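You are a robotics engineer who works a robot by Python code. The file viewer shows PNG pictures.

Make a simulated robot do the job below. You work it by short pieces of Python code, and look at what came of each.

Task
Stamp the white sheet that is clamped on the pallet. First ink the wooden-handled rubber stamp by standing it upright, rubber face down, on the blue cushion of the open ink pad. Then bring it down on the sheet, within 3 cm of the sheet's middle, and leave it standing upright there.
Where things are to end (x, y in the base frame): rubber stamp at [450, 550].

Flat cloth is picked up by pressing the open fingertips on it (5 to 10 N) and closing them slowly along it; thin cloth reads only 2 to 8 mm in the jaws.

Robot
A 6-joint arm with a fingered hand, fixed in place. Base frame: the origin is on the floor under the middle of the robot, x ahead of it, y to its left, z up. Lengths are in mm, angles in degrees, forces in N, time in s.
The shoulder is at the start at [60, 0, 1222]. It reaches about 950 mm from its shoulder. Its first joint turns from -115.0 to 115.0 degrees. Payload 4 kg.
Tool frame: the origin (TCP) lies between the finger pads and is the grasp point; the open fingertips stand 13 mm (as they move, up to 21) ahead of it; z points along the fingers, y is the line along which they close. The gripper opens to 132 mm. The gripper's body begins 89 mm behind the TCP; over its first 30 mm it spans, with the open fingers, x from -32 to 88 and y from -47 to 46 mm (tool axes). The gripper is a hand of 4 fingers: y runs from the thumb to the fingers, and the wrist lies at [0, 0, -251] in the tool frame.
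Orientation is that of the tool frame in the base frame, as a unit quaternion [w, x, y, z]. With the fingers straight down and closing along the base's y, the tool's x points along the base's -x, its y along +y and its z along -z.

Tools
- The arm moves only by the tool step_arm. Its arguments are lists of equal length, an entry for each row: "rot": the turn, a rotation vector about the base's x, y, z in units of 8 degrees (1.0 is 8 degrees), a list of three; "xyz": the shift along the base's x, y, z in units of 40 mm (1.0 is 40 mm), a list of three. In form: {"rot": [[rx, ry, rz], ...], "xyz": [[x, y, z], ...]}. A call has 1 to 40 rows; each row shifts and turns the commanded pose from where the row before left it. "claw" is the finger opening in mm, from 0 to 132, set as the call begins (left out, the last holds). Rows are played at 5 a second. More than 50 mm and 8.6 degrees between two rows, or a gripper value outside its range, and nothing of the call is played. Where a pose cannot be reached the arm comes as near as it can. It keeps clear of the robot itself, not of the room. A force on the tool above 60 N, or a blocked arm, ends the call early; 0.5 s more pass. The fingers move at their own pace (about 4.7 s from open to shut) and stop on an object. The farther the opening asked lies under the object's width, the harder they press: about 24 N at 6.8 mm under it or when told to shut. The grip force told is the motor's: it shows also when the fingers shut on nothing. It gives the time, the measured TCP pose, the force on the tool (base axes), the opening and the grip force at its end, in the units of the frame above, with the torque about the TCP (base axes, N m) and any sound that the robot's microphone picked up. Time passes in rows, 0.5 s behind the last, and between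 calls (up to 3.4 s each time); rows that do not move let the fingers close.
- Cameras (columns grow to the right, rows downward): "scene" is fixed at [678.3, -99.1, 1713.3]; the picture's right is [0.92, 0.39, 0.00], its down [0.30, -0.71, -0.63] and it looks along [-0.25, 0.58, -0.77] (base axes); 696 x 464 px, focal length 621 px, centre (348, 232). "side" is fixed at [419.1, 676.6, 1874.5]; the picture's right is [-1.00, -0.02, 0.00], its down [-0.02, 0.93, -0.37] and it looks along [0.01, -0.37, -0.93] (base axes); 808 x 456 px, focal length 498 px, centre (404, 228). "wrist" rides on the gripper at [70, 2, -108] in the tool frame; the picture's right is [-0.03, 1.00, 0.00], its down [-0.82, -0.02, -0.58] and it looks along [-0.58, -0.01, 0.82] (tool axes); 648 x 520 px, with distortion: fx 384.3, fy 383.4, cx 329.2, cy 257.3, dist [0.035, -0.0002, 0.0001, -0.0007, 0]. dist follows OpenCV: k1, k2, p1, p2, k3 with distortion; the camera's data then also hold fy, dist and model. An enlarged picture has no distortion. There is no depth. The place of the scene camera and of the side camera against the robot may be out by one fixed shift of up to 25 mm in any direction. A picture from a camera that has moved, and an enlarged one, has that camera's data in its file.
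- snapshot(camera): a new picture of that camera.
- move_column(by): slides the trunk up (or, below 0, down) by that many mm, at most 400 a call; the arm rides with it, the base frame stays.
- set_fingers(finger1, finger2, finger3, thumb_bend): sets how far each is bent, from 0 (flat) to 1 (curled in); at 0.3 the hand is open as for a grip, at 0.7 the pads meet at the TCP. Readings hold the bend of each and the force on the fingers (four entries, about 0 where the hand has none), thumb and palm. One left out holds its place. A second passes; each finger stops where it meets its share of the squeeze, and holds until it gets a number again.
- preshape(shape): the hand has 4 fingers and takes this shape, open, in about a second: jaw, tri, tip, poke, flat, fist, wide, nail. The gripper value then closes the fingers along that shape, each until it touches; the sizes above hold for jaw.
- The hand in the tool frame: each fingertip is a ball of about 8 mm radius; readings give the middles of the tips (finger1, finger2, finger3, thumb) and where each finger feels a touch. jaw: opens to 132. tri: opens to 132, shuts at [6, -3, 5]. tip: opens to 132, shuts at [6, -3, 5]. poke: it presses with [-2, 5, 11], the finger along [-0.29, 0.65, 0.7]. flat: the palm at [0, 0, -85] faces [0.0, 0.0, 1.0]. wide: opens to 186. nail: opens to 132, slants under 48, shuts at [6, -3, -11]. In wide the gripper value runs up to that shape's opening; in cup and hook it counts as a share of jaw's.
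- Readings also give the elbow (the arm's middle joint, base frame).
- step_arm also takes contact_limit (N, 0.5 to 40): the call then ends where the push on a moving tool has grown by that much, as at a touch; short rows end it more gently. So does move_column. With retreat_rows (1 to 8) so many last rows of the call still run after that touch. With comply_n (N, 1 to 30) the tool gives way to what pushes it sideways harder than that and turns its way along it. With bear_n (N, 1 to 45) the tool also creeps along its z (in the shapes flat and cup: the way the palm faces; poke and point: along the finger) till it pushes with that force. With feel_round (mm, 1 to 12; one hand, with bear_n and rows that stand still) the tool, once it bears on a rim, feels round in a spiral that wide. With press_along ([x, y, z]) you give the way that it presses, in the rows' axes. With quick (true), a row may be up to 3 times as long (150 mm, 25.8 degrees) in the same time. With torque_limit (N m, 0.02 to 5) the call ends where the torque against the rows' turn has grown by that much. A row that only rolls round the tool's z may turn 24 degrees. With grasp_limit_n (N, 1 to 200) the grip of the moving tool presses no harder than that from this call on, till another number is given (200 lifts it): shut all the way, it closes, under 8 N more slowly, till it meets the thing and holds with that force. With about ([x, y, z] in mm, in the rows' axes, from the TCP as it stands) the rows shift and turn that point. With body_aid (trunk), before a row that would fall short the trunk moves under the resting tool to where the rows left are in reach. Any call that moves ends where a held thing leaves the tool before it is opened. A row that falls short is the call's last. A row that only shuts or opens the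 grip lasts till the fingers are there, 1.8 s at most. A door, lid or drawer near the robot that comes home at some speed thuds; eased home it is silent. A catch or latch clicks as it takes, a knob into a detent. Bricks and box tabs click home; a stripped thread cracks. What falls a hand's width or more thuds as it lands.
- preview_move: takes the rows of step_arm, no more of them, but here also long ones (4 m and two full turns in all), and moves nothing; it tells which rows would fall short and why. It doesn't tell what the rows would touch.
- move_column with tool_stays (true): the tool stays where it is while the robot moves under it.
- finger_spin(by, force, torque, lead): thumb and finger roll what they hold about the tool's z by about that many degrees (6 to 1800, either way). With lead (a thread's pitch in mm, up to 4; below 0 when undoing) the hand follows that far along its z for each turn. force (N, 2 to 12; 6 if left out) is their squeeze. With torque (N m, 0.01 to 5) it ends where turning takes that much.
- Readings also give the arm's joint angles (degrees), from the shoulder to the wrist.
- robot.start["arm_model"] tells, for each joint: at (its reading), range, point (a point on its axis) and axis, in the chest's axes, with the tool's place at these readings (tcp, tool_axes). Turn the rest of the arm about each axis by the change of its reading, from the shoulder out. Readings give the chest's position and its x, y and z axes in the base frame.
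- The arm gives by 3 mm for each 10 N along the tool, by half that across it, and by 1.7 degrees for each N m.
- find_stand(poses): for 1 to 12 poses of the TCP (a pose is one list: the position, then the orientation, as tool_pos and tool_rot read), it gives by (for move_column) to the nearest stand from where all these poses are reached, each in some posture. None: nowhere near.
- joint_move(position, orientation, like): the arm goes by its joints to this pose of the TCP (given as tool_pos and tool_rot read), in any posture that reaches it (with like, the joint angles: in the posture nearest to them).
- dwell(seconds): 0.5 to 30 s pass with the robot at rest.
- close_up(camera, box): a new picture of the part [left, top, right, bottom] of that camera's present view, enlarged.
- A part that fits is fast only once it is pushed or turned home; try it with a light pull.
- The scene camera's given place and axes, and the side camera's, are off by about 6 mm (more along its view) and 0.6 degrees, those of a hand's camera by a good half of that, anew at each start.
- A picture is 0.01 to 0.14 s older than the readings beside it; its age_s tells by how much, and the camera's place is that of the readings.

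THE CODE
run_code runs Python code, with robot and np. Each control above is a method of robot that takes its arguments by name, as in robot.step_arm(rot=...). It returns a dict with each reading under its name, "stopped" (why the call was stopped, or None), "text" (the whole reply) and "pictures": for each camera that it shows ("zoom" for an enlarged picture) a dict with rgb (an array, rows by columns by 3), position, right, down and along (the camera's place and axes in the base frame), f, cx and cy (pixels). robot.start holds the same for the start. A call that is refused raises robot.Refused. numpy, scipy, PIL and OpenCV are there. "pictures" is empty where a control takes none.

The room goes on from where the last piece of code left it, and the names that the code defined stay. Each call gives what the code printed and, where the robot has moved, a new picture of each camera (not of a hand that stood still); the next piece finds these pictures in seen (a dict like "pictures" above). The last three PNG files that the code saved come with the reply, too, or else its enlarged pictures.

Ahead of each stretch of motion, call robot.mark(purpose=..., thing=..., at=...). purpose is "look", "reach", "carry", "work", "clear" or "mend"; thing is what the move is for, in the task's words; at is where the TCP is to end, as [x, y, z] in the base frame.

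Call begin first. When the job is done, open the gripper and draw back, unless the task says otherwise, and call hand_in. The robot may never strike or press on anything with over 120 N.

Request:
begin()

```text
The code runs in /workdir/runs/start0.
t: 0.0
tool_pos: [87.4, 399.9, 1243.2]
tool_rot: [0.001, 0.0, 1.0, 0.0]
force: [-0.2, -0.4, 0.5]
wrist_torque: [-0.02, -0.01, 0.0]
grip_width: 131.7
finger_force: 0.1
shape: jaw
bend: [0.3, 0.3, 0.3, 0.3]
finger forces: [0.0, 0.1, 0.0, 0.0, 0.1, 0.1]
fingertips: [[18.2, 73.9, 5.0], [-17.9, 73.9, 5.2], [-17.8, -73.7, 5.4], [18.2, -74.5, 5.4]]
joint angles: [-86.1, 11.7, 0.0, 105.0, 0.0, 63.3, -3.9]
elbow: [68.9, 114.2, 1594.7]
trunk travel left (down, up): [-929.0, 61.0]
chest position: [-0.1, -0.0, 1222.6]
chest axes: [[1.0, 0.0, 0.0], [0.0, 1.0, 0.0], [0.0, 0.0, 1.0]]
at 0 s; pictures: scene, wrist, side
```

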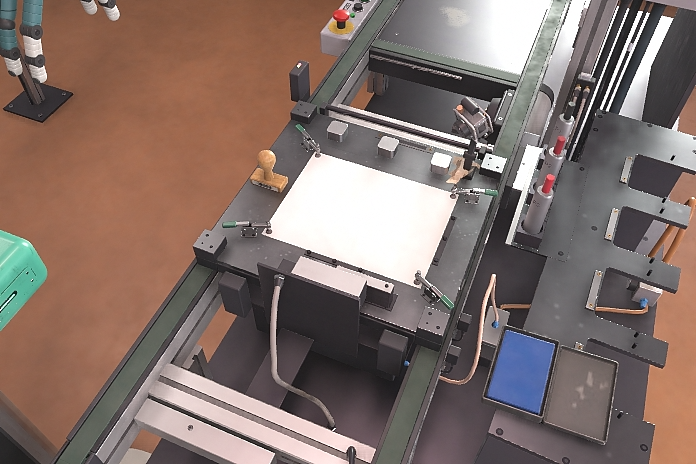

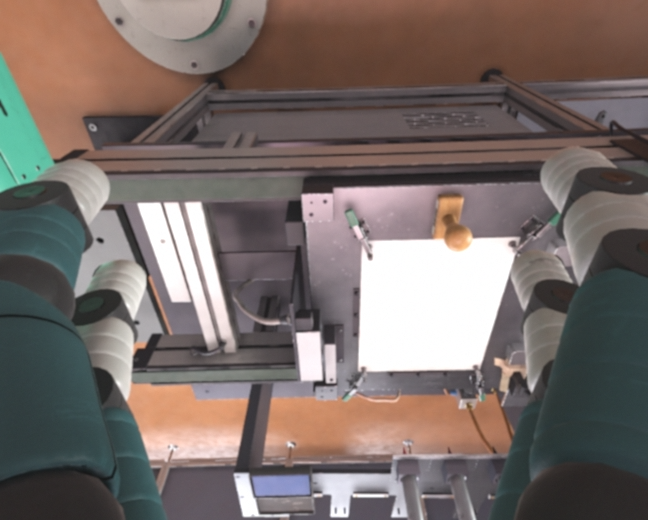

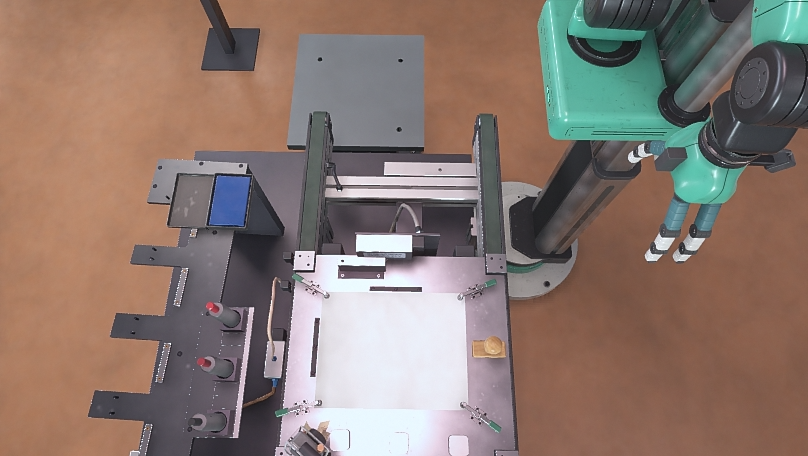

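```python
from PIL import Image
print(robot.start.keys())
for k,v in robot.start['pictures'].items():
    print(k,{a:b for a,b in v.items() if a!='rgb'})
print(robot.start['arm_model'])
Z={}
def zoom(name,cam,box):
    r=robot.close_up(camera=cam,box=box)
    p=r['pictures']['zoom']
    Z[name]=p
    Image.fromarray(p['rgb']).save(name+'.png')
    print(name,p['rgb'].shape,{a:b for a,b in p.items() if a!='rgb'})
    return p
zoom('sc_stamp','scene',[230,135,320,205])
zoom('si_stamp','side',[450,315,530,375])
zoom('wr_stamp','wrist',[405,180,505,265])
```

```text
dict_keys(['stopped', 'text', 't', 'tool_pos', 'tool_rot', 'force', 'wrist_torque', 'grip_width', 'finger_force', 'shape', 'bend', 'finger forces', 'fingertips', 'joint angles', 'elbow', 'trunk travel left (down, up)', 'chest position', 'chest axes', 'pictures', 'arm_model'])
scene {'position': array([ 678.3,  -99.1, 1713.3]), 'right': array([0.9199, 0.392 , 0.    ]), 'down': array([ 0.3036, -0.7123, -0.6328]), 'along': array([-0.2481,  0.5821, -0.7743]), 'f': 621.4, 'cx': 348.0, 'cy': 232.0, 'age_s': 0.044}
wrist {'position': array([  17.5,  401.1, 1351.6]), 'right': array([0.026 , 0.9997, 0.    ]), 'down': array([ 0.8154, -0.0212,  0.5784]), 'along': array([ 0.5782, -0.015 , -0.8157]), 'f': 384.3, 'cx': 329.2, 'cy': 257.3, 'fy': 383.4, 'dist': array([ 0.035 , -0.0002,  0.0001, -0.0007,  0.    ]), 'model': 'radial', 'age_s': 0.031}
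side {'position': array([ 419.1,  676.6, 1874.5]), 'right': array([-0.9998, -0.0178,  0.    ]), 'down': array([-0.0165,  0.929 , -0.3698]), 'along': array([ 0.0066, -0.3698, -0.9291]), 'f': 498.4, 'cx': 404.0, 'cy': 228.0, 'age_s': 0.018}
{'at': [-86.1, 11.69, 0.0, 104.99, 0.0, 63.32, -3.9], 'range': [[-112.0, 112.0], [-18.0, 155.0], [0.0, 0.0], [2.0, 147.0], [-164.0, 164.0], [-115.0, 115.0], [-172.0, 172.0]], 'point': [[60.0, 0.0, -100.0], [60.0, 0.0, 0.0], [61.6, 23.6, 114.5], [67.9, 115.2, 374.2], [74.8, 217.5, 364.4], [87.2, 399.5, 272.7], [87.2, 399.5, 202.7]], 'axis': [[0.0, 0.0, -1.0], [-0.9977, 0.068, 0.0], [0.0, 0.0, 0.0], [-0.9977, 0.068, 0.0], [0.0608, 0.8914, -0.4491], [-0.9977, 0.068, 0.0], [0.0, 0.0, -1.0]], 'slides': [False, False, False, False, False, False, False], 'tcp': [87.2, 399.5, 21.4], 'tool_axes': [[-1.0, 0.0, 0.0], [0.0, 1.0, 0.0], [0.0, 0.0, -1.0]]}
sc_stamp (464, 696, 3) {'position': array([ 678.3,  -99.1, 1713.3]), 'right': array([0.9199, 0.392 , 0.    ]), 'down': array([ 0.3036, -0.7123, -0.6328]), 'along': array([-0.2481,  0.5821, -0.7743]), 'f': 4118.8, 'cx': 831.9, 'cy': 643.0, 'age_s': 0.044}
si_stamp (456, 808, 3) {'position': array([ 419.1,  676.6, 1874.5]), 'right': array([-0.9998, -0.0178,  0.    ]), 'down': array([-0.0165,  0.929 , -0.3698]), 'along': array([ 0.0066, -0.3698, -0.9291]), 'f': 3787.7, 'cx': -249.6, 'cy': -661.2, 'age_s': 0.018}
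wr_stamp (520, 648, 3) {'position': array([  17.5,  401.1, 1351.6]), 'right': array([0.026 , 0.9997, 0.    ]), 'down': array([ 0.8154, -0.0212,  0.5784]), 'along': array([ 0.5782, -0.015 , -0.8157]), 'f': 2350.0, 'cx': -441.6, 'cy': 472.4, 'age_s': 0.031}
at 0 s; pictures: sc_stamp.png, si_stamp.png, wr_stamp.png
```

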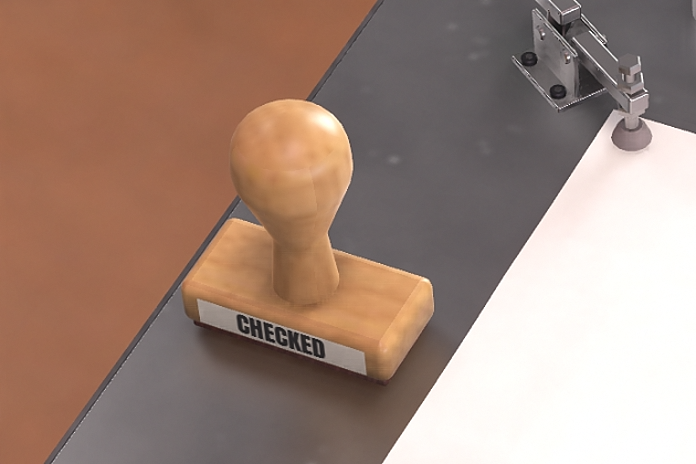

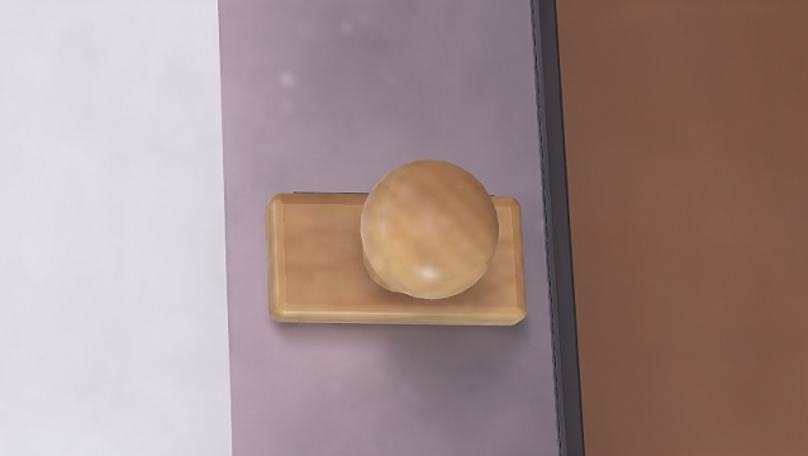

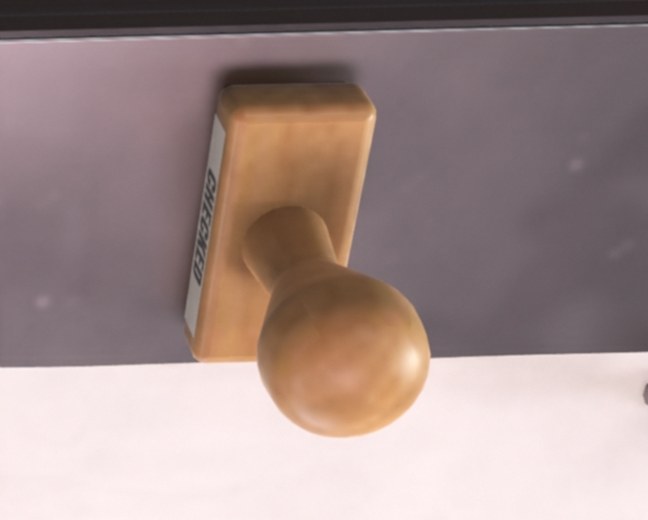

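```python
zoom('sc_pad','scene',[460,315,640,450])
zoom('si_pad','side',[150,160,270,240])
zoom('wr_pad','wrist',[225,450,335,520])
```

```text
sc_pad (464, 696, 3) {'position': array([ 678.3,  -99.1, 1713.3]), 'right': array([0.9199, 0.392 , 0.    ]), 'down': array([ 0.3036, -0.7123, -0.6328]), 'along': array([-0.2481,  0.5821, -0.7743]), 'f': 2135.7, 'cx': -346.3, 'cy': -285.3, 'age_s': 0.044}
si_pad (456, 808, 3) {'position': array([ 419.1,  676.6, 1874.5]), 'right': array([-0.9998, -0.0178,  0.    ]), 'down': array([-0.0165,  0.929 , -0.3698]), 'along': array([ 0.0066, -0.3698, -0.9291]), 'f': 2840.7, 'cx': 1509.8, 'cy': 387.6, 'age_s': 0.018}
wr_pad (520, 648, 3) {'position': array([  17.5,  401.1, 1351.6]), 'right': array([0.026 , 0.9997, 0.    ]), 'down': array([ 0.8154, -0.0212,  0.5784]), 'along': array([ 0.5782, -0.015 , -0.8157]), 'f': 2289.7, 'cx': 612.9, 'cy': -1031.0, 'age_s': 0.031}
at 0 s; pictures: sc_pad.png, si_pad.png, wr_pad.png
```

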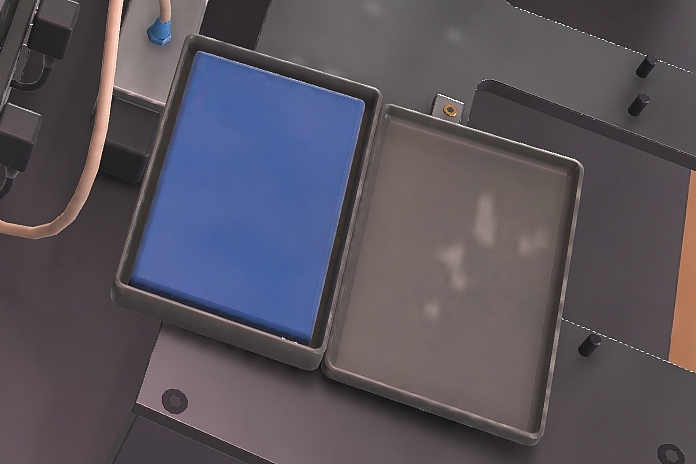

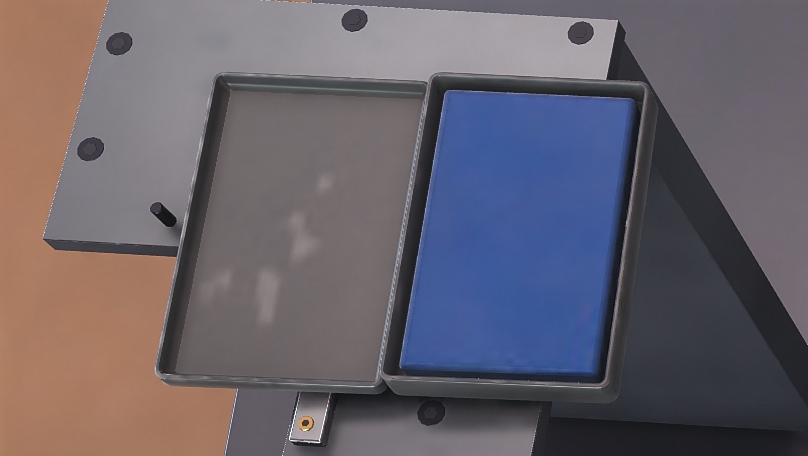

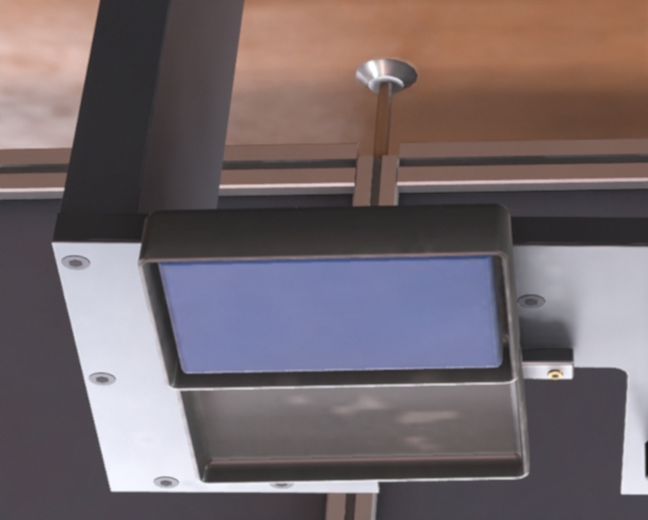

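```python
zoom('sc_sheet','scene',[240,135,480,295])
zoom('si_sheet','side',[270,275,520,425])
zoom('wr_sheet','wrist',[335,215,545,390])
```

```text
sc_sheet (464, 696, 3) {'position': array([ 678.3,  -99.1, 1713.3]), 'right': array([0.9199, 0.392 , 0.    ]), 'down': array([ 0.3036, -0.7123, -0.6328]), 'along': array([-0.2481,  0.5821, -0.7743]), 'f': 1802.0, 'cx': 313.2, 'cy': 281.3, 'age_s': 0.044}
si_sheet (456, 808, 3) {'position': array([ 419.1,  676.6, 1874.5]), 'right': array([-0.9998, -0.0178,  0.    ]), 'down': array([-0.0165,  0.929 , -0.3698]), 'along': array([ 0.0066, -0.3698, -0.9291]), 'f': 1515.1, 'cx': 431.4, 'cy': -142.9, 'age_s': 0.018}
wr_sheet (520, 648, 3) {'position': array([  17.5,  401.1, 1351.6]), 'right': array([0.026 , 0.9997, 0.    ]), 'down': array([ 0.8154, -0.0212,  0.5784]), 'along': array([ 0.5782, -0.015 , -0.8157]), 'f': 1142.1, 'cx': -2.2, 'cy': 126.0, 'age_s': 0.031}
at 0 s; pictures: sc_sheet.png, si_sheet.png, wr_sheet.png
```

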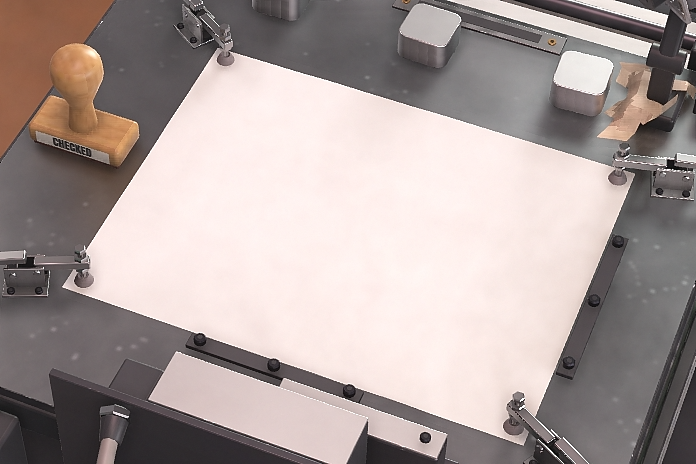

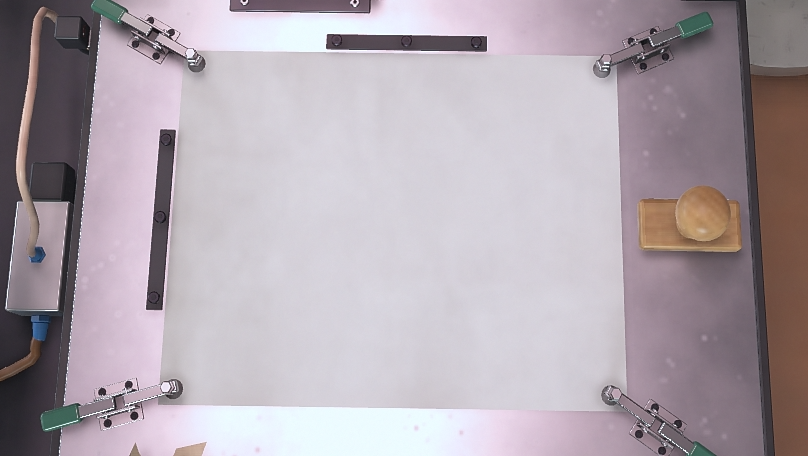

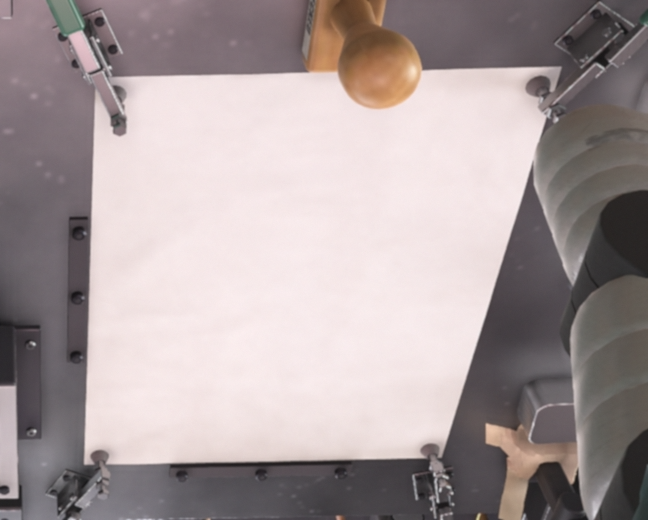

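```python
from scipy.optimize import least_squares
from scipy.spatial.transform import Rotation as Rot
obs={
'A':{'sc_sheet':(62,287),'si_sheet':(617,55.5),'wr_sheet':(95,77)},
'B':{'sc_sheet':(218,47),'si_sheet':(627,412),'wr_sheet':(561,66)},
'C':{'sc_sheet':(634,174),'si_sheet':(158,404),'wr_sheet':(443,458)},
'D':{'sc_sheet':(523,446),'si_sheet':(183,50),'wr_sheet':(84,465)},
'knob':{'sc_stamp':(292,160),'si_stamp':(430,229),'wr_stamp':(344,352)},
'p1':{'sc_pad':(198,52),'si_pad':(601,373)},
'p2':{'sc_pad':(365,99),'si_pad':(401,367),'wr_pad':(501,367)},
'p3':{'sc_pad':(311,338),'si_pad':(445,91),'wr_pad':(181,373)},
'p4':{'sc_pad':(131,279),'si_pad':(635,98)},
's1':{'sc_pad':(175,401),'si_pad':(581,33),'wr_pad':(75,262)},
'br':{'sc_pad':(450,109),'si_pad':(306,423),'wr_pad':(555,374)},
's2':{'si_pad':(430,412),'wr_pad':(531,301)},
's3':{'si_pad':(354,19),'wr_pad':(102,379)},
's4':{'si_pad':(119,43),'wr_pad':(166,482)},
's5':{'sc_pad':(671,456),'si_pad':(90,149),'wr_pad':(281,484)},
'b1':{'sc_sheet':(200,339),'si_sheet':(476,42),'wr_sheet':(80,233)},
'b2':{'sc_sheet':(274,364),'si_sheet':(407,41),'wr_sheet':(78,298)},
'b3':{'sc_sheet':(349,391),'si_sheet':(337,41),'wr_sheet':(77,357)},
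'b4':{'sc_sheet':(569,361),'si_sheet':(166,138),'wr_sheet':(181,475)},
'b5':{'sc_sheet':(594,300),'si_sheet':(160,217),'wr_sheet':(261,474)},
'b6':{'sc_sheet':(618,241),'si_sheet':(154,297),'wr_sheet':(340,473)},
}
CI={'sc':0,'si':1,'wr':2}
def cam(p,c):
    R=np.array([p['right'],p['down'],p['along']],float)
    R=R@Rot.from_rotvec(np.radians(c[3:6])).as_matrix().T
    return np.array(p['position'])+c[:3],R
def proj(p,c,X):
    o,R=cam(p,c); v=(np.asarray(X)-o)@R.T
    return np.stack([p['cx']+p['f']*v[...,0]/v[...,2],p['cy']+p['f']*v[...,1]/v[...,2]],-1)
names=list(obs)
def unpack(x):
    C=x[:18].reshape(3,6).copy(); sh=x[18:21]
    C[0,:3]+=sh; C[1,:3]+=sh
    return C,x[21:].reshape(-1,3)
basef={'sc':621,'si':498,'wr':384}
def res(x):
    C,P=unpack(x); r=[]
    for n,X in zip(names,P):
        for k,uv in obs[n].items():
            r+=list((proj(Z[k],C[CI[k[:2]]],X)-uv)/(Z[k]['f']/basef[k[:2]])/0.4)
    c=x[:18].reshape(3,6)
    r+=list(c[:2,:3].ravel()/4)+list(c[:2,3:].ravel()/0.4)+list(c[2,:3]/2.2)+list(c[2,3:]/0.22)+list(x[18:21]/12)
    return np.array(r)
x0=np.r_[np.zeros(21),np.tile([500,450,900.],len(names))]
s=least_squares(res,x0)
C,P=unpack(s.x)
np.set_printoptions(precision=1,suppress=True)
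print(s.cost); print(np.round(C,2).tolist(), s.x[18:21])
cov=np.linalg.inv(s.jac.T@s.jac); sd=np.sqrt(np.diag(cov))[21:].reshape(-1,3)
for n,X,e in zip(names,P,sd): print(n,X,e)
PT=dict(zip(names,P))
print('sheet',np.mean([PT[k] for k in 'ABCD'],0),'pad',np.mean([PT[k] for k in ['p1','p2','p3','p4']],0))
```

```text
14.845396332015953
[[-1.03, -2.49, -5.93, 0.12, -0.53, -0.31], [0.69, 1.53, -16.93, 0.25, 0.17, -0.07], [0.01, 0.02, 0.36, 0.12, 0.14, 0.18]] [ -0.2  -0.5 -10.8]
A [302.7 440.1 909.9] [3.4 2.8 4.6]
B [302.3 653.8 909.5] [3.5 3.5 4.8]
C [578.  654.3 909.5] [5.1 3.7 4.9]
D [579.4 440.8 909.4] [5.  3.1 4.7]
knob [262.6 547.4 969.5] [3.1 2.9 4.2]
p1 [ 712.6  348.9 1018.7] [5.7 3.3 4.2]
p2 [ 773.   350.  1024.5] [6.1 3.4 4.2]
p3 [ 773.6  252.2 1024.9] [6.1 3.5 4.2]
p4 [ 713.   251.7 1020.1] [5.7 3.4 4.2]
s1 [ 738.5  221.3 1008.1] [5.9 3.5 4.3]
br [ 804.2  365.4 1013.4] [6.4 3.4 4.3]
s2 [ 768.1  358.9 1007.7] [6.2 3.4 4.4]
s3 [ 815.7  217.6 1008.2] [6.5 3.7 4.5]
s4 [ 893.4  227.9 1007.8] [7.  3.9 4.6]
s5 [ 894.7  267.4 1008.1] [7.1 3.7 4.6]
b1 [392.6 434.3 914.6] [3.8 2.9 4.5]
b2 [436.9 434.3 914.9] [4.1 2.9 4.5]
b3 [481.5 434.5 914.2] [4.4 3.  4.6]
b4 [584.9 499.  914.6] [5.  3.2 4.7]
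b5 [585.  546.8 914.1] [5.1 3.3 4.8]
b6 [584.8 593.9 914.4] [5.1 3.5 4.8]
sheet [440.6 547.2 909.6] pad [ 743.1  300.7 1022.1]
at 0 s; pictures: none, as the robot has not moved
```

```python
def ray(k,uv,c=None):
    p=Z[k]; o,R=cam(p,C[CI[k[:2]]] if c is None else c)
    d=np.array([(uv[0]-p['cx'])/p['f'],(uv[1]-p['cy'])/p['f'],1])@R
    return o,d/np.linalg.norm(d)
def onz(k,uv,z,c=None):
    o,d=ray(k,uv,c); return o+d*(z-o[2])/d[2]
def tri(d):
    A=np.zeros((3,3));b=np.zeros(3);L=[]
    for k,uv in d.items():
        o,v=ray(k,uv);M=np.eye(3)-np.outer(v,v);A+=M;b+=M@o;L.append((o,M))
    X=np.linalg.solve(A,b)
    return X,[round(float(np.linalg.norm(M@(X-o))),1) for o,M in L]
for k,r in (('sc_stamp',61),('si_stamp',69),('wr_stamp',85)):
    o,R=cam(Z[k],C[CI[k[:2]]]); print(k,'knob dia',2*r/Z[k]['f']*((PT['knob']-o)@R[2]))
print('block top corners')
print(tri({'sc_stamp':(190,287),'si_stamp':(512,206),'wr_stamp':(232,123)}))
print(tri({'sc_stamp':(381,342),'si_stamp':(283,203),'wr_stamp':(201,359)}))
print(tri({'sc_stamp':(233,221),'si_stamp':(516,308),'wr_stamp':(368,119)}))
print(tri({'sc_stamp':(421,279),'si_stamp':(287,306)}))
print('rim corners')
print(tri({'sc_pad':(190,36),'si_pad':(608,386),'wr_pad':(505,251)}))
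print(tri({'sc_pad':(380,91),'si_pad':(384,376),'wr_pad':(514,380)}))
print(tri({'sc_pad':(322,351),'si_pad':(432,75),'wr_pad':(173,387)}))
print(tri({'sc_pad':(116,283),'si_pad':(646,83),'wr_pad':(142,260)}))
Z['sc0']=robot.start['pictures']['scene'];Z['si0']=robot.start['pictures']['side']
print('red tip',tri({'sc0':(551,177),'si0':(210,306)}))
print('reader',tri({'sc0':(367,278),'si0':(356,252)}),tri({'sc0':(301,256),'si0':(411,253)}))
zoom('sc_hand','scene',[0,0,150,100]);zoom('si_hand','side',[600,110,808,280]);zoom('sc_pad2','scene',[475,370,575,430]);
```

```text
sc_stamp knob dia 31.11287148307545
si_stamp knob dia 31.838262287318123
wr_stamp knob dia 32.70771634880261
block top corners
(array([235.2, 533.7, 924.9]), [0.1, 1.2, 1.2])
(array([290.8, 534.4, 926.3]), [0.2, 0.9, 0.9])
(array([234.9, 559.1, 926.1]), [0.3, 0.2, 0.4])
(array([290.2, 559.4, 925.9]), [0.1, 0.1])
rim corners
(array([ 708.4,  353.9, 1020.6]), [0.5, 0.5, 0.7])
(array([ 777. ,  354. , 1026.5]), [0.2, 0.2, 0.1])
(array([ 777.8,  248.4, 1027.1]), [0.2, 0.4, 0.5])
(array([ 708.9,  247.6, 1022.1]), [0.4, 0.5, 0.6])
red tip (array([ 706.3,  521.3, 1131.2]), [0.2, 0.2])
reader (array([511.3, 381.8, 977.4]), [0.2, 0.2]) (array([408.1, 381.2, 976.2]), [1.0, 1.0])
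sc_hand (464, 696, 3) {'position': array([ 678.3,  -99.1, 1713.3]), 'right': array([0.9, 0.4, 0. ]), 'down': array([ 0.3, -0.7, -0.6]), 'along': array([-0.2,  0.6, -0.8]), 'f': 2883.2, 'cx': 1614.7, 'cy': 1076.5, 'age_s': 0.044}
si_hand (456, 808, 3) {'position': array([ 419.1,  676.6, 1874.5]), 'right': array([-1., -0.,  0.]), 'down': array([-0. ,  0.9, -0.4]), 'along': array([ 0. , -0.4, -0.9]), 'f': 1336.8, 'cx': -275.7, 'cy': 316.5, 'age_s': 0.018}
sc_pad2 (464, 696, 3) {'position': array([ 678.3,  -99.1, 1713.3]), 'right': array([0.9, 0.4, 0. ]), 'down': array([ 0.3, -0.7, -0.6]), 'along': array([-0.2,  0.6, -0.8]), 'f': 4324.8, 'cx': -883.9, 'cy': -937.3, 'age_s': 0.044}
at 0 s; pictures: sc_hand.png, si_hand.png, sc_pad2.png
```

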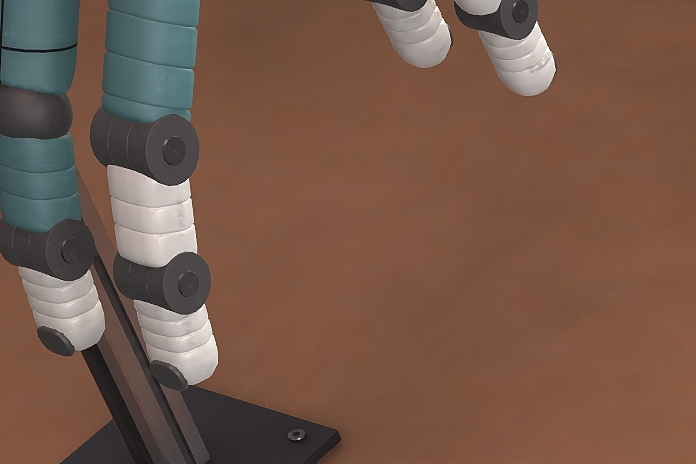

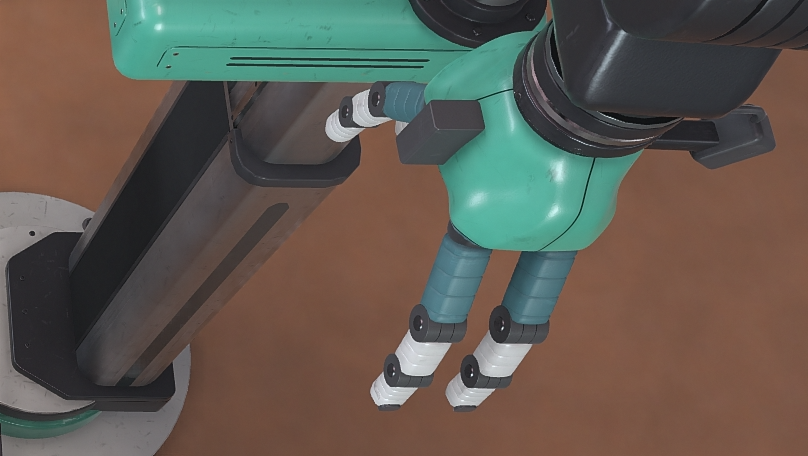

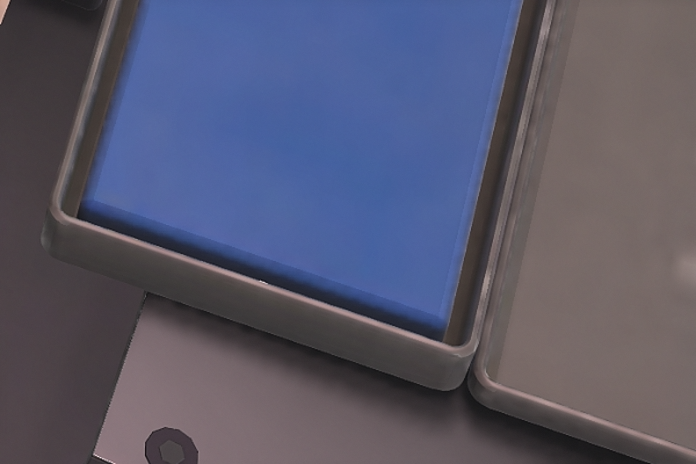

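```python
print('lid corners')
print(tri({'sc_pad':(387,106),'si_pad':(380,381)}))
print(tri({'sc_pad':(581,163),'si_pad':(160,375),'wr_pad':(526,476)}))
print(tri({'sc_pad':(539,437),'si_pad':(217,74),'wr_pad':(202,481)}))
print(tri({'sc_pad':(326,366),'si_pad':(427,82)}))
zs=1008
print('edge',onz('si_pad',(618,20),zs),onz('si_pad',(607,78),zs),onz('si_pad',(540,405),zs),onz('si_pad',(533,455),zs))
print('edge',onz('sc_pad',(135,403),zs),onz('sc_pad',(161,324),zs),onz('sc_pad',(256,50),zs),onz('wr_pad',(53,241),zs),onz('wr_pad',(520,245),zs))
print('pin',tri({'sc_pad':(594,339),'si_pad':(156,208)}))
print('bottom edge',onz('sc_pad2',(147,292),zs))
r=robot.find_stand(poses=[[265,548,975,0,0,1,0],[750,300,1090,0,0.7071,0.7071,0],[750,300,1150,0,0.7071,0.7071,0],[450,550,975,0,0.7071,0.7071,0]])
print(r['text'])
R0=Rot.from_quat([0,1,0,0]); print((Rot.from_euler('z',-90,degrees=True)*R0).as_quat().round(3).tolist())
r=robot.preview_move(rot=[[0,0,0],[0,0,0],[0,0,0],[0,0,-90/8],[0,0,0],[0,0,0],[0,0,0],[0,0,0]],xyz=(np.array([[183,150,-170],[0,0,-100],[0,0,100],[480,-250,80],[0,0,-65],[0,0,50],[-300,250,-80],[0,0,-85]])/40).tolist())
print(r['text'])
```

```text
lid corners
(array([ 781.1,  353.1, 1019.8]), [0.5, 0.5])
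(array([ 848.2,  354.3, 1024.9]), [0.2, 0.3, 0.3])
(array([ 849.1,  248.1, 1025.1]), [0.3, 0.3, 0.4])
(array([ 781.4,  247.1, 1020.5]), [0.5, 0.5])
edge [ 726.6  216.1 1008. ] [ 727.4  238.1 1008. ] [ 733.2  355.8 1008. ] [ 733.   372.8 1008. ]
edge [ 726.3  215.3 1008. ] [ 727.4  245.9 1008. ] [ 733.6  365.5 1008. ] [ 725.8  216.5 1008. ] [ 732.1  357.4 1008. ]
pin (array([ 863.4,  293.3, 1017.9]), [0.5, 0.5])
bottom edge [ 727.8  246.9 1008. ]
by: None
[0.707, 0.707, 0.0, 0.0]
would fall short: row 4, 5, 6, 7 (row 4: the arm is stretched; short by 138.0 mm and 22.0 degrees; another posture of the arm reaches the last pose; with body_aid the robot looks for a place from which the rows are in reach)
fingertips at the last pose, as now bent (base frame): [[524.0, 567.0, 969.0], [524.0, 531.0, 969.0], [376.0, 531.0, 969.0], [376.0, 567.0, 969.0]]
at 0 s; pictures: scene, wrist, side
```

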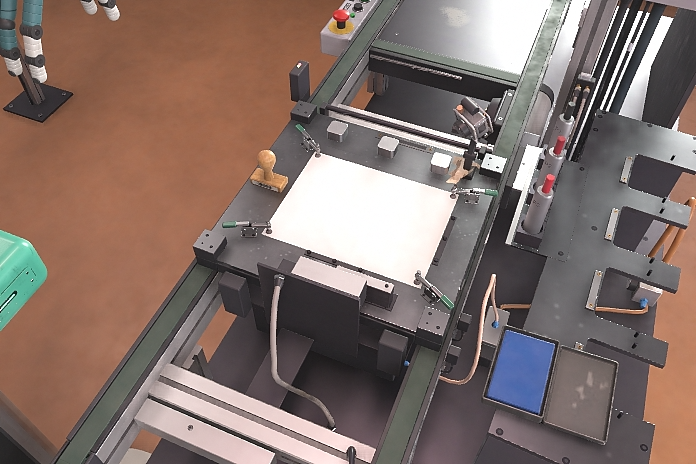

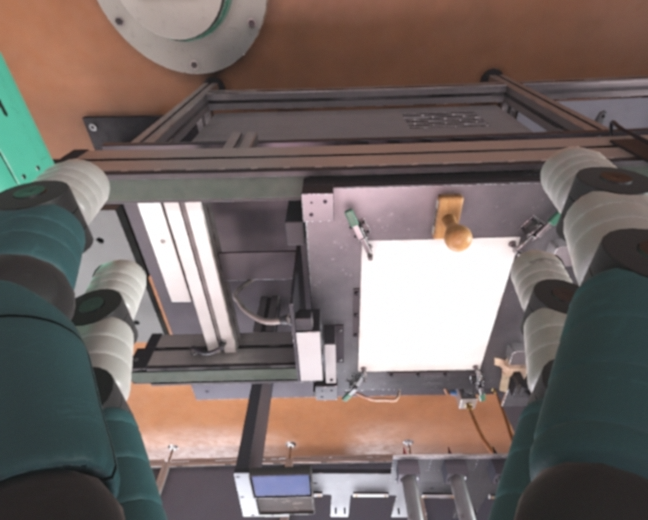

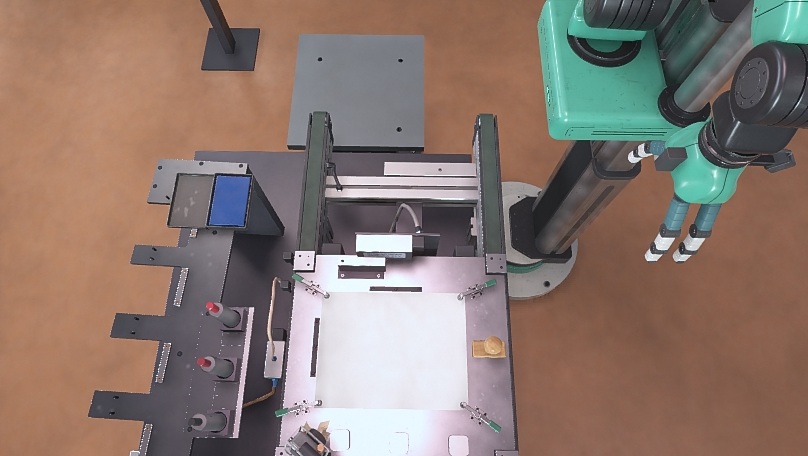

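```python
from scipy.interpolate import CubicSpline, PchipInterpolator
def q2R(q): return Rot.from_quat([q[1],q[2],q[3],q[0]])
def R2q(R): q=R.as_quat(); return [q[3],q[0],q[1],q[2]]
a=np.radians(30)
Rg=Rot.from_matrix(np.array([[0,np.cos(a),np.sin(a)],[1,0,0],[0,np.sin(a),-np.cos(a)]]).T)
Rs=Rot.from_euler('z',-90,degrees=True)*Rg
Rp=Rot.from_euler('y',-4.5,degrees=True)*Rs
def rows(poses,p0,R0):
    xyz=[];rot=[]
    for p,R in poses:
        xyz.append(((np.array(p)-p0)/40).tolist()); rot.append((np.degrees((R*R0.inv()).as_rotvec())/8).tolist())
        p0=np.array(p,float);R0=R
    return dict(xyz=xyz,rot=rot)
last=robot.start
def cur(): return np.array(last['tool_pos'],float),q2R(last['tool_rot'])
poses=[([265,505,1040],Rg),([265,545,975],Rg),([265,545,1060],Rg),([750,300,1150],Rp),([750,300,1085],Rp),([745,300,1150],Rp),([445,550,1040],Rs),([445,550,970],Rs),([385,550,1080],Rs)]
print(robot.preview_move(**rows(poses,*cur()))['text'])
print(robot.find_stand(poses=[list(p)+R2q(R) for p,R in poses])['text'])
```

```text
would fall short: row 7, 8, 9 (row 7: joint 6 at its end (1 is at the shoulder); short by 91.0 mm and 1.0 degrees; another posture of the arm reaches the last pose; with body_aid the robot looks for a place from which the rows are in reach)
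fingertips at the last pose, as now bent (base frame): [[403.0, 476.0, 1085.0], [372.0, 476.0, 1067.0], [372.0, 624.0, 1067.0], [403.0, 624.0, 1085.0]]
by: 0.0
at 0 s; pictures: scene, wrist, side
```

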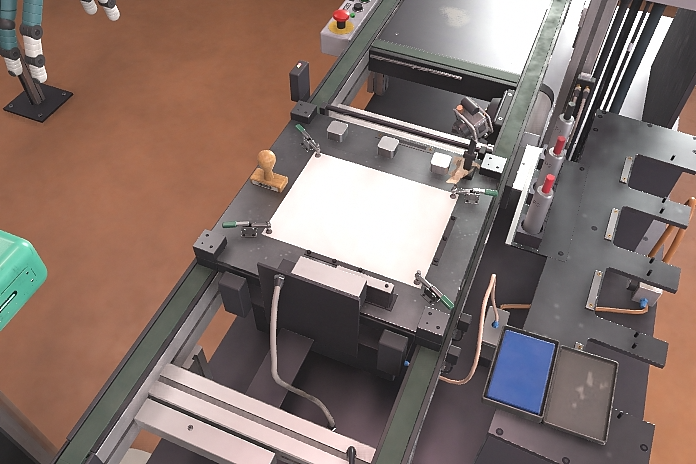

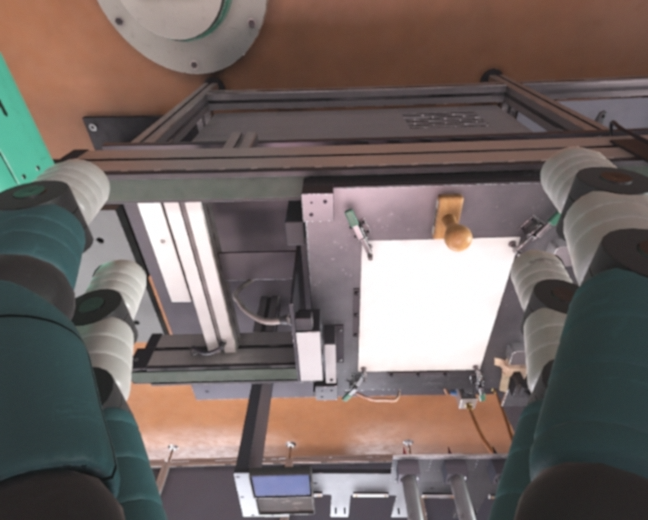

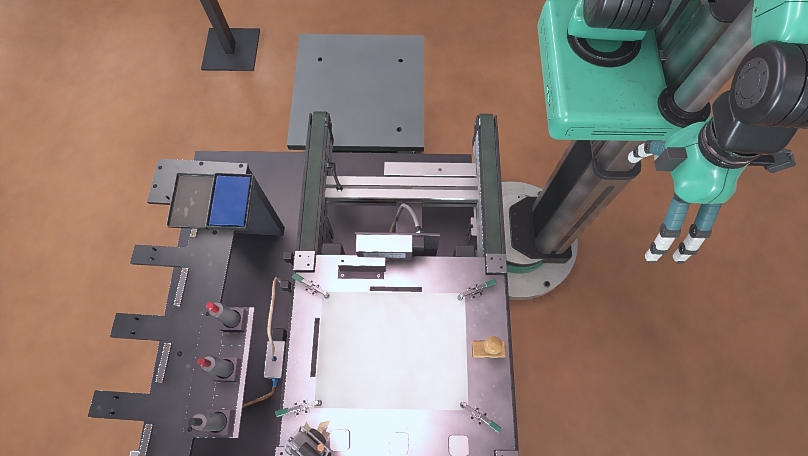

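```python
AM=robot.start['arm_model']
at=np.array(AM['at']);PTS=np.array(AM['point']);AX=np.array(AM['axis'])
def fk(q,cz=1222.6):
    p=np.array(AM['tcp'],float);R=Rot.from_matrix(np.array(AM['tool_axes']).T)
    for i in range(6,-1,-1):
        if i==2: continue
        r=Rot.from_rotvec(AX[i]/np.linalg.norm(AX[i])*np.radians(q[i]-at[i]))
        p=PTS[i]+r.apply(p-PTS[i]);R=r*R
    return p+[0,0,cz],R
def ik(p,R,q0,cz=1222.6):
    idx=[0,1,3,4,5,6]
    def f(x):
        q=np.zeros(7);q[idx]=x;pp,RR=fk(q,cz)
        return np.r_[pp-p,200*(RR*R.inv()).as_rotvec()]
    s=least_squares(f,np.array(q0)[idx],method='lm');q=np.zeros(7);q[idx]=s.x
    return q,np.sqrt(2*s.cost)
def along(poses,n=6,q=None,show=True):
    p0,R0=cur();q=np.array(last['joint angles'])
    for p,R in poses:
        p=np.array(p,float)
        for t in np.linspace(0,1,n+1)[1:]:
            q,e=ik(p0+(p-p0)*t,Rot.from_rotvec((R*R0.inv()).as_rotvec()*t)*R0,q)
            if show or t==1: print('  ',p0+(p-p0)*t,q,round(e,1))
        p0,R0=p,R
along(poses,4)
```

```text
[ 131.8  426.2 1192.4] [-77.   15.8   0.  110.2   7.9  48.6   4. ] 0.0
   [ 176.2  452.4 1141.6] [-69.7  21.4   0.  114.3  19.9  33.9   8.3] 0.0
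   [ 220.6  478.7 1090.8] [-64.6  28.7   0.  116.7  42.8  20.7   2.8] 0.0
   [ 265.  505. 1040.] [-61.6  37.2   0.  116.6  93.1  13.8 -28.3] 0.0
   [ 265.   515.  1023.8] [-62.2  40.    0.  114.9  98.2  13.6 -32.9] 0.0
   [ 265.   525.  1007.5] [-62.8  42.7   0.  113.1 102.6  13.5 -36.9] 0.0
   [265.  535.  991.2] [-63.4  45.5   0.  111.1 106.2  13.5 -40.1] 0.0
   [265. 545. 975.] [-63.9  48.2   0.  108.9 109.2  13.5 -42.6] 0.0
   [265.  545.  996.2] [-63.9  45.5   0.  109.1  98.9  12.9 -32.1] 0.0
   [ 265.   545.  1017.5] [-63.9  42.9   0.  109.   87.3  12.7 -20.2] 0.0
   [ 265.   545.  1038.8] [-63.9  40.4   0.  108.8  75.4  13.1  -8. ] 0.0
   [ 265.  545. 1060.] [-63.9  38.    0.  108.3  64.2  14.1   3.5] 0.0
   [ 386.2  483.8 1082.5] [-53.1  34.8   0.  110.   54.6   8.4  23. ] 0.0
   [ 507.5  422.5 1105. ] [-43.3  35.3   0.  103.6   0.8   8.9  87.3] 0.0
   [ 628.8  361.2 1127.5] [-35.2  40.3   0.   88.3 -22.6  20.  121.6] 0.0
   [ 750.  300. 1150.] [-28.7  52.3   0.   59.  -24.9  40.3 133.8] 0.0
   [ 750.   300.  1133.8] [-28.7  53.2   0.   60.4 -26.   38.3 135.3] 0.0
   [ 750.   300.  1117.5] [-28.7  54.1   0.   61.5 -27.3  36.4 136.8] 0.0
   [ 750.   300.  1101.2] [-28.7  55.2   0.   62.5 -28.6  34.7 138.4] 0.0
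   [ 750.  300. 1085.] [-28.7  56.3   0.   63.3 -30.   33.  140.1] 0.0
   [ 748.8  300.  1101.2] [-28.8  55.    0.   62.9 -28.8  34.5 138.7] 0.0
   [ 747.5  300.  1117.5] [-28.8  53.7   0.   62.4 -27.6  36.1 137.3] 0.0
   [ 746.2  300.  1133.8] [-28.9  52.5   0.   61.7 -26.5  37.8 136. ] 0.0
   [ 745.  300. 1150.] [-28.9  51.5   0.   60.8 -25.5  39.6 134.7] 0.0
   [ 670.   362.5 1122.5] [-37.5  48.6   0.   71.8 -33.9  37.  150.9] 0.0
   [ 595.  425. 1095.] [-46.7  48.8   0.   76.6 -39.1  38.  164.6] 0.0
   [ 520.   487.5 1067.5] [-55.9  51.5   0.   76.1 -40.5  41.2 174.4] 0.0
   [ 445.  550. 1040.] [-64.8  56.4   0.   70.4 -38.6  46.4 180.3] 0.0
   [ 445.   550.  1022.5] [-64.8  57.9   0.   70.6 -39.7  45.1 181.8] 0.0
   [ 445.  550. 1005.] [-64.8  59.5   0.   70.7 -40.8  43.8 183.4] 0.0
   [445.  550.  987.5] [-64.8  61.2   0.   70.6 -42.   42.6 185. ] 0.0
   [445. 550. 970.] [-64.8  63.    0.   70.4 -43.1  41.5 186.5] 0.0
   [430.  550.  997.5] [-66.   59.4   0.   72.8 -42.1  42.9 186.4] 0.0
   [ 415.  550. 1025.] [-67.4  56.    0.   74.7 -41.   44.7 185.9] 0.0
   [ 400.   550.  1052.5] [-68.7  52.7   0.   76.  -39.7  46.9 185.3] 0.0
   [ 385.  550. 1080.] [-70.1  49.7   0.   76.8 -38.3  49.3 184.5] 0.0
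at 0 s; pictures: none, as the robot has not moved
```

```python
a=np.radians(23)
Rg=Rot.from_matrix(np.array([[0,np.cos(a),np.sin(a)],[1,0,0],[0,np.sin(a),-np.cos(a)]]).T)
Rp=Rot.from_euler('y',-4.5,degrees=True)*Rot.from_euler('z',-90,degrees=True)*Rg
poses=[([265,515,1040],Rg),([265,545,975],Rg),([265,545,1030],Rg),([756,300,1135],Rp),([756,300,1080],Rp),([752,300,1135],Rp),([450,547,1030],Rg),([450,547,970],Rg),([450,500,1090],Rg)]
along(poses,4)
print(robot.preview_move(**rows(poses,*cur()))['text'])
```

```text
[ 131.8  428.7 1192.4] [-77.9  16.8   0.  108.5   5.8  50.5   6.6] 0.0
   [ 176.2  457.4 1141.6] [-71.4  23.    0.  110.5  13.3  37.8  16. ] 0.0
   [ 220.6  486.2 1090.8] [-66.8  30.3   0.  110.9  23.9  25.7  23.4] 0.0
   [ 265.  515. 1040.] [-63.8  38.5   0.  109.   41.   15.3  25.7] 0.0
   [ 265.   522.5 1023.8] [-64.2  41.    0.  107.8  44.   14.2  22.9] 0.0
   [ 265.   530.  1007.5] [-64.6  43.5   0.  106.4  47.   13.2  20.1] 0.0
   [265.  537.5 991.2] [-65.   46.    0.  104.9  50.1  12.5  17.4] 0.0
   [265. 545. 975.] [-65.3  48.5   0.  103.2  52.9  11.8  14.7] 0.0
   [265.  545.  988.8] [-65.3  46.9   0.  103.3  47.4  12.8  20.4] 0.0
   [ 265.   545.  1002.5] [-65.3  45.3   0.  103.3  42.6  13.9  25.4] 0.0
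   [ 265.   545.  1016.2] [-65.3  43.7   0.  103.2  38.4  15.2  29.7] 0.0
   [ 265.  545. 1030.] [-65.3  42.2   0.  102.9  34.8  16.6  33.4] 0.0
   [ 387.8  483.8 1056.2] [-53.8  38.8   0.  104.2  20.4  14.3  57.3] 0.0
   [ 510.5  422.5 1082.5] [-43.2  39.3   0.   96.9  -0.2  18.5  88.2] 0.0
   [ 633.2  361.2 1108.8] [-34.4  44.6   0.   80.2 -11.8  29.9 110.7] 0.0
   [ 756.  300. 1135.] [-27.3  58.7   0.   45.  -15.5  52.5 124.2] 0.0
   [ 756.   300.  1121.2] [-27.3  59.2   0.   46.6 -16.   50.5 125. ] 0.0
   [ 756.   300.  1107.5] [-27.3  59.8   0.   47.9 -16.4  48.6 125.7] 0.0
   [ 756.   300.  1093.8] [-27.3  60.5   0.   49.1 -16.9  46.9 126.4] 0.0
   [ 756.  300. 1080.] [-27.3  61.3   0.   50.  -17.4  45.2 127.1] 0.0
   [ 755.   300.  1093.8] [-27.4  60.3   0.   49.5 -17.   46.6 126.5] 0.0
   [ 754.   300.  1107.5] [-27.4  59.4   0.   48.9 -16.6  48.1 126. ] 0.0
   [ 753.   300.  1121.2] [-27.5  58.5   0.   48.1 -16.2  49.8 125.4] 0.0
   [ 752.  300. 1135.] [-27.5  57.8   0.   47.1 -15.8  51.4 124.8] 0.0
   [ 676.5  361.8 1108.8] [-32.1  50.1   0.   68.4  -8.4  35.7 105.1] 0.0
   [ 601.   423.5 1082.5] [-37.1  48.1   0.   77.7   5.2  29.1  78. ] 0.0
   [ 525.5  485.2 1056.2] [-42.7  49.6   0.   79.6  18.9  29.8  50.4] 0.0
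   [ 450.  547. 1030.] [-49.   54.1   0.   74.8  25.8  36.1  30. ] 0.0
   [ 450.  547. 1015.] [-49.   55.4   0.   75.1  26.8  34.7  28.8] 0.0
   [ 450.  547. 1000.] [-49.   56.8   0.   75.2  27.8  33.3  27.6] 0.0
   [450. 547. 985.] [-49.   58.3   0.   75.2  28.9  32.1  26.3] 0.0
   [450. 547. 970.] [-49.   59.8   0.   75.1  30.   30.9  25. ] 0.0
   [ 450.   535.2 1000. ] [-48.3  55.7   0.   78.   29.3  32.2  25.2] 0.0
   [ 450.   523.5 1030. ] [-47.5  51.7   0.   80.3  28.3  33.9  25.7] 0.0
   [ 450.   511.8 1060. ] [-46.7  48.    0.   82.   27.2  35.9  26.5] 0.0
   [ 450.  500. 1090.] [-45.9  44.4   0.   83.2  26.   38.4  27.3] 0.0
every row is in reach
fingertips at the last pose, as now bent (base frame): [[524.0, 518.0, 1093.0], [524.0, 485.0, 1079.0], [376.0, 485.0, 1079.0], [376.0, 518.0, 1093.0]]
at 0 s; pictures: scene, wrist, side
```

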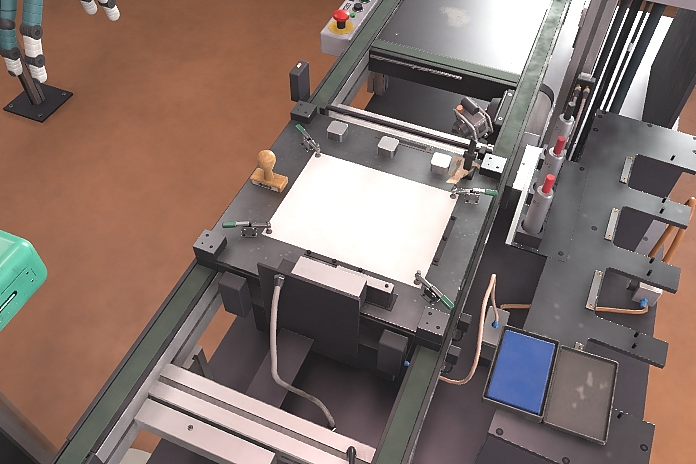

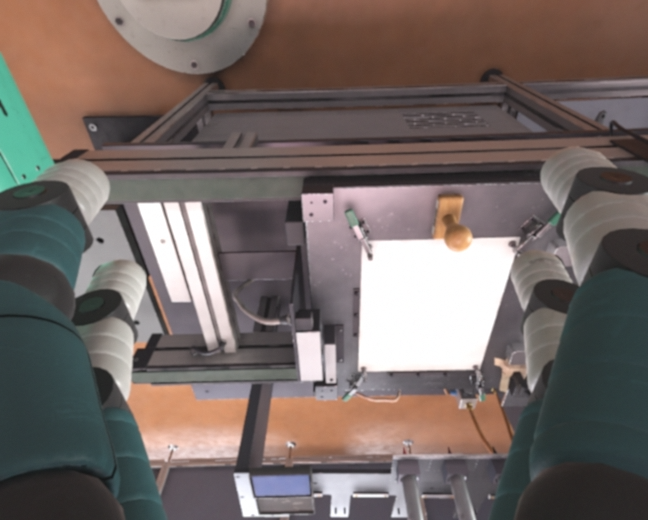

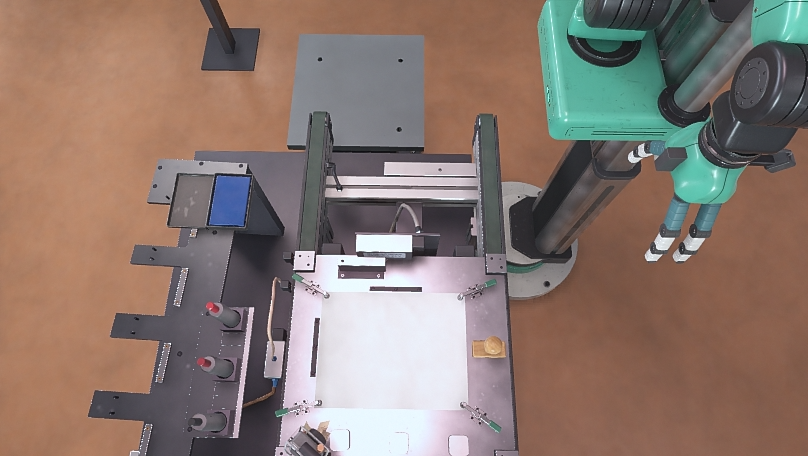

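```python
def ease(n):
    t=np.linspace(0,1,n+1)[1:]; return t*t*(3-2*t)
def line(p,R,n,hold=0):
    p0,R0=cur(); p=np.array(p,float); rv=(R*R0.inv()).as_rotvec()
    ps=[(p0+(p-p0)*s,Rot.from_rotvec(rv*s)*R0) for s in ease(n)]
    return rows(ps+[ps[-1]]*hold,p0,R0)
def go(rw,**kw):
    global last
    last=robot.step_arm(**rw,**kw); print(last['text']); return last
knob=np.array([264,548,968.])
pre=knob-Rg.apply([6,-3,70])
robot.mark(purpose='reach',thing='rubber stamp',at=(knob-Rg.apply([6,-3,8])).round().tolist())
last=robot.preshape(shape='tri'); print(last['text'])
go(line(pre,Rg,18),claw=60)
```

```text
t: 0.9
tool_pos: [87.5, 399.9, 1243.2]
tool_rot: [0.001, 0.0, 1.0, 0.0]
force: [-0.5, 0.8, 0.3]
wrist_torque: [-0.02, 0.03, 0.02]
grip_width: 131.7
finger_force: 0.1
shape: tri
bend: [0.3, 0.3, 0.3, 0.3]
finger forces: [0.1, 0.0, 0.1, 0.1, 0.0, 0.0]
fingertips: [[18.2, 73.9, 5.0], [-17.9, 73.9, 5.2], [-17.8, -73.7, 5.4], [18.2, -74.5, 5.4]]
joint angles: [-86.1, 11.7, 0.0, 105.0, 0.0, 63.3, -3.9]
elbow: [68.9, 114.2, 1594.7]
trunk travel left (down, up): [-929.0, 61.0]
chest position: [-0.1, -0.0, 1222.6]
chest axes: [[1.0, 0.0, 0.0], [0.0, 1.0, 0.0], [0.0, 0.0, 1.0]]
t: 4.9
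tool_pos: [267.1, 512.9, 1031.6]
tool_rot: [-0.14, 0.691, 0.694, 0.143]
force: [-0.1, -0.7, -0.1]
wrist_torque: [0.0, 0.01, 0.01]
grip_width: 59.6
finger_force: 0.0
shape: tri
bend: [0.52, 0.52, 0.52, 0.52]
finger forces: [0.0, 0.0, 0.0, 0.0, 0.1, 0.0]
fingertips: [[17.2, 37.9, 5.3], [-17.7, 37.9, 4.7], [-18.2, -38.8, 4.9], [18.1, -37.9, 4.9]]
joint angles: [-63.7, 39.4, 0.0, 109.4, 43.8, 14.2, 22.3]
elbow: [179.5, 245.5, 1500.2]
joints allow a turn about the tool's z of: [150.0, -190.0]
trunk travel left (down, up): [-929.0, 61.0]
chest position: [-0.1, -0.0, 1222.6]
chest axes: [[1.0, 0.0, 0.0], [0.0, 1.0, 0.0], [0.0, 0.0, 1.0]]
at 5 s; pictures: scene, wrist, side
```

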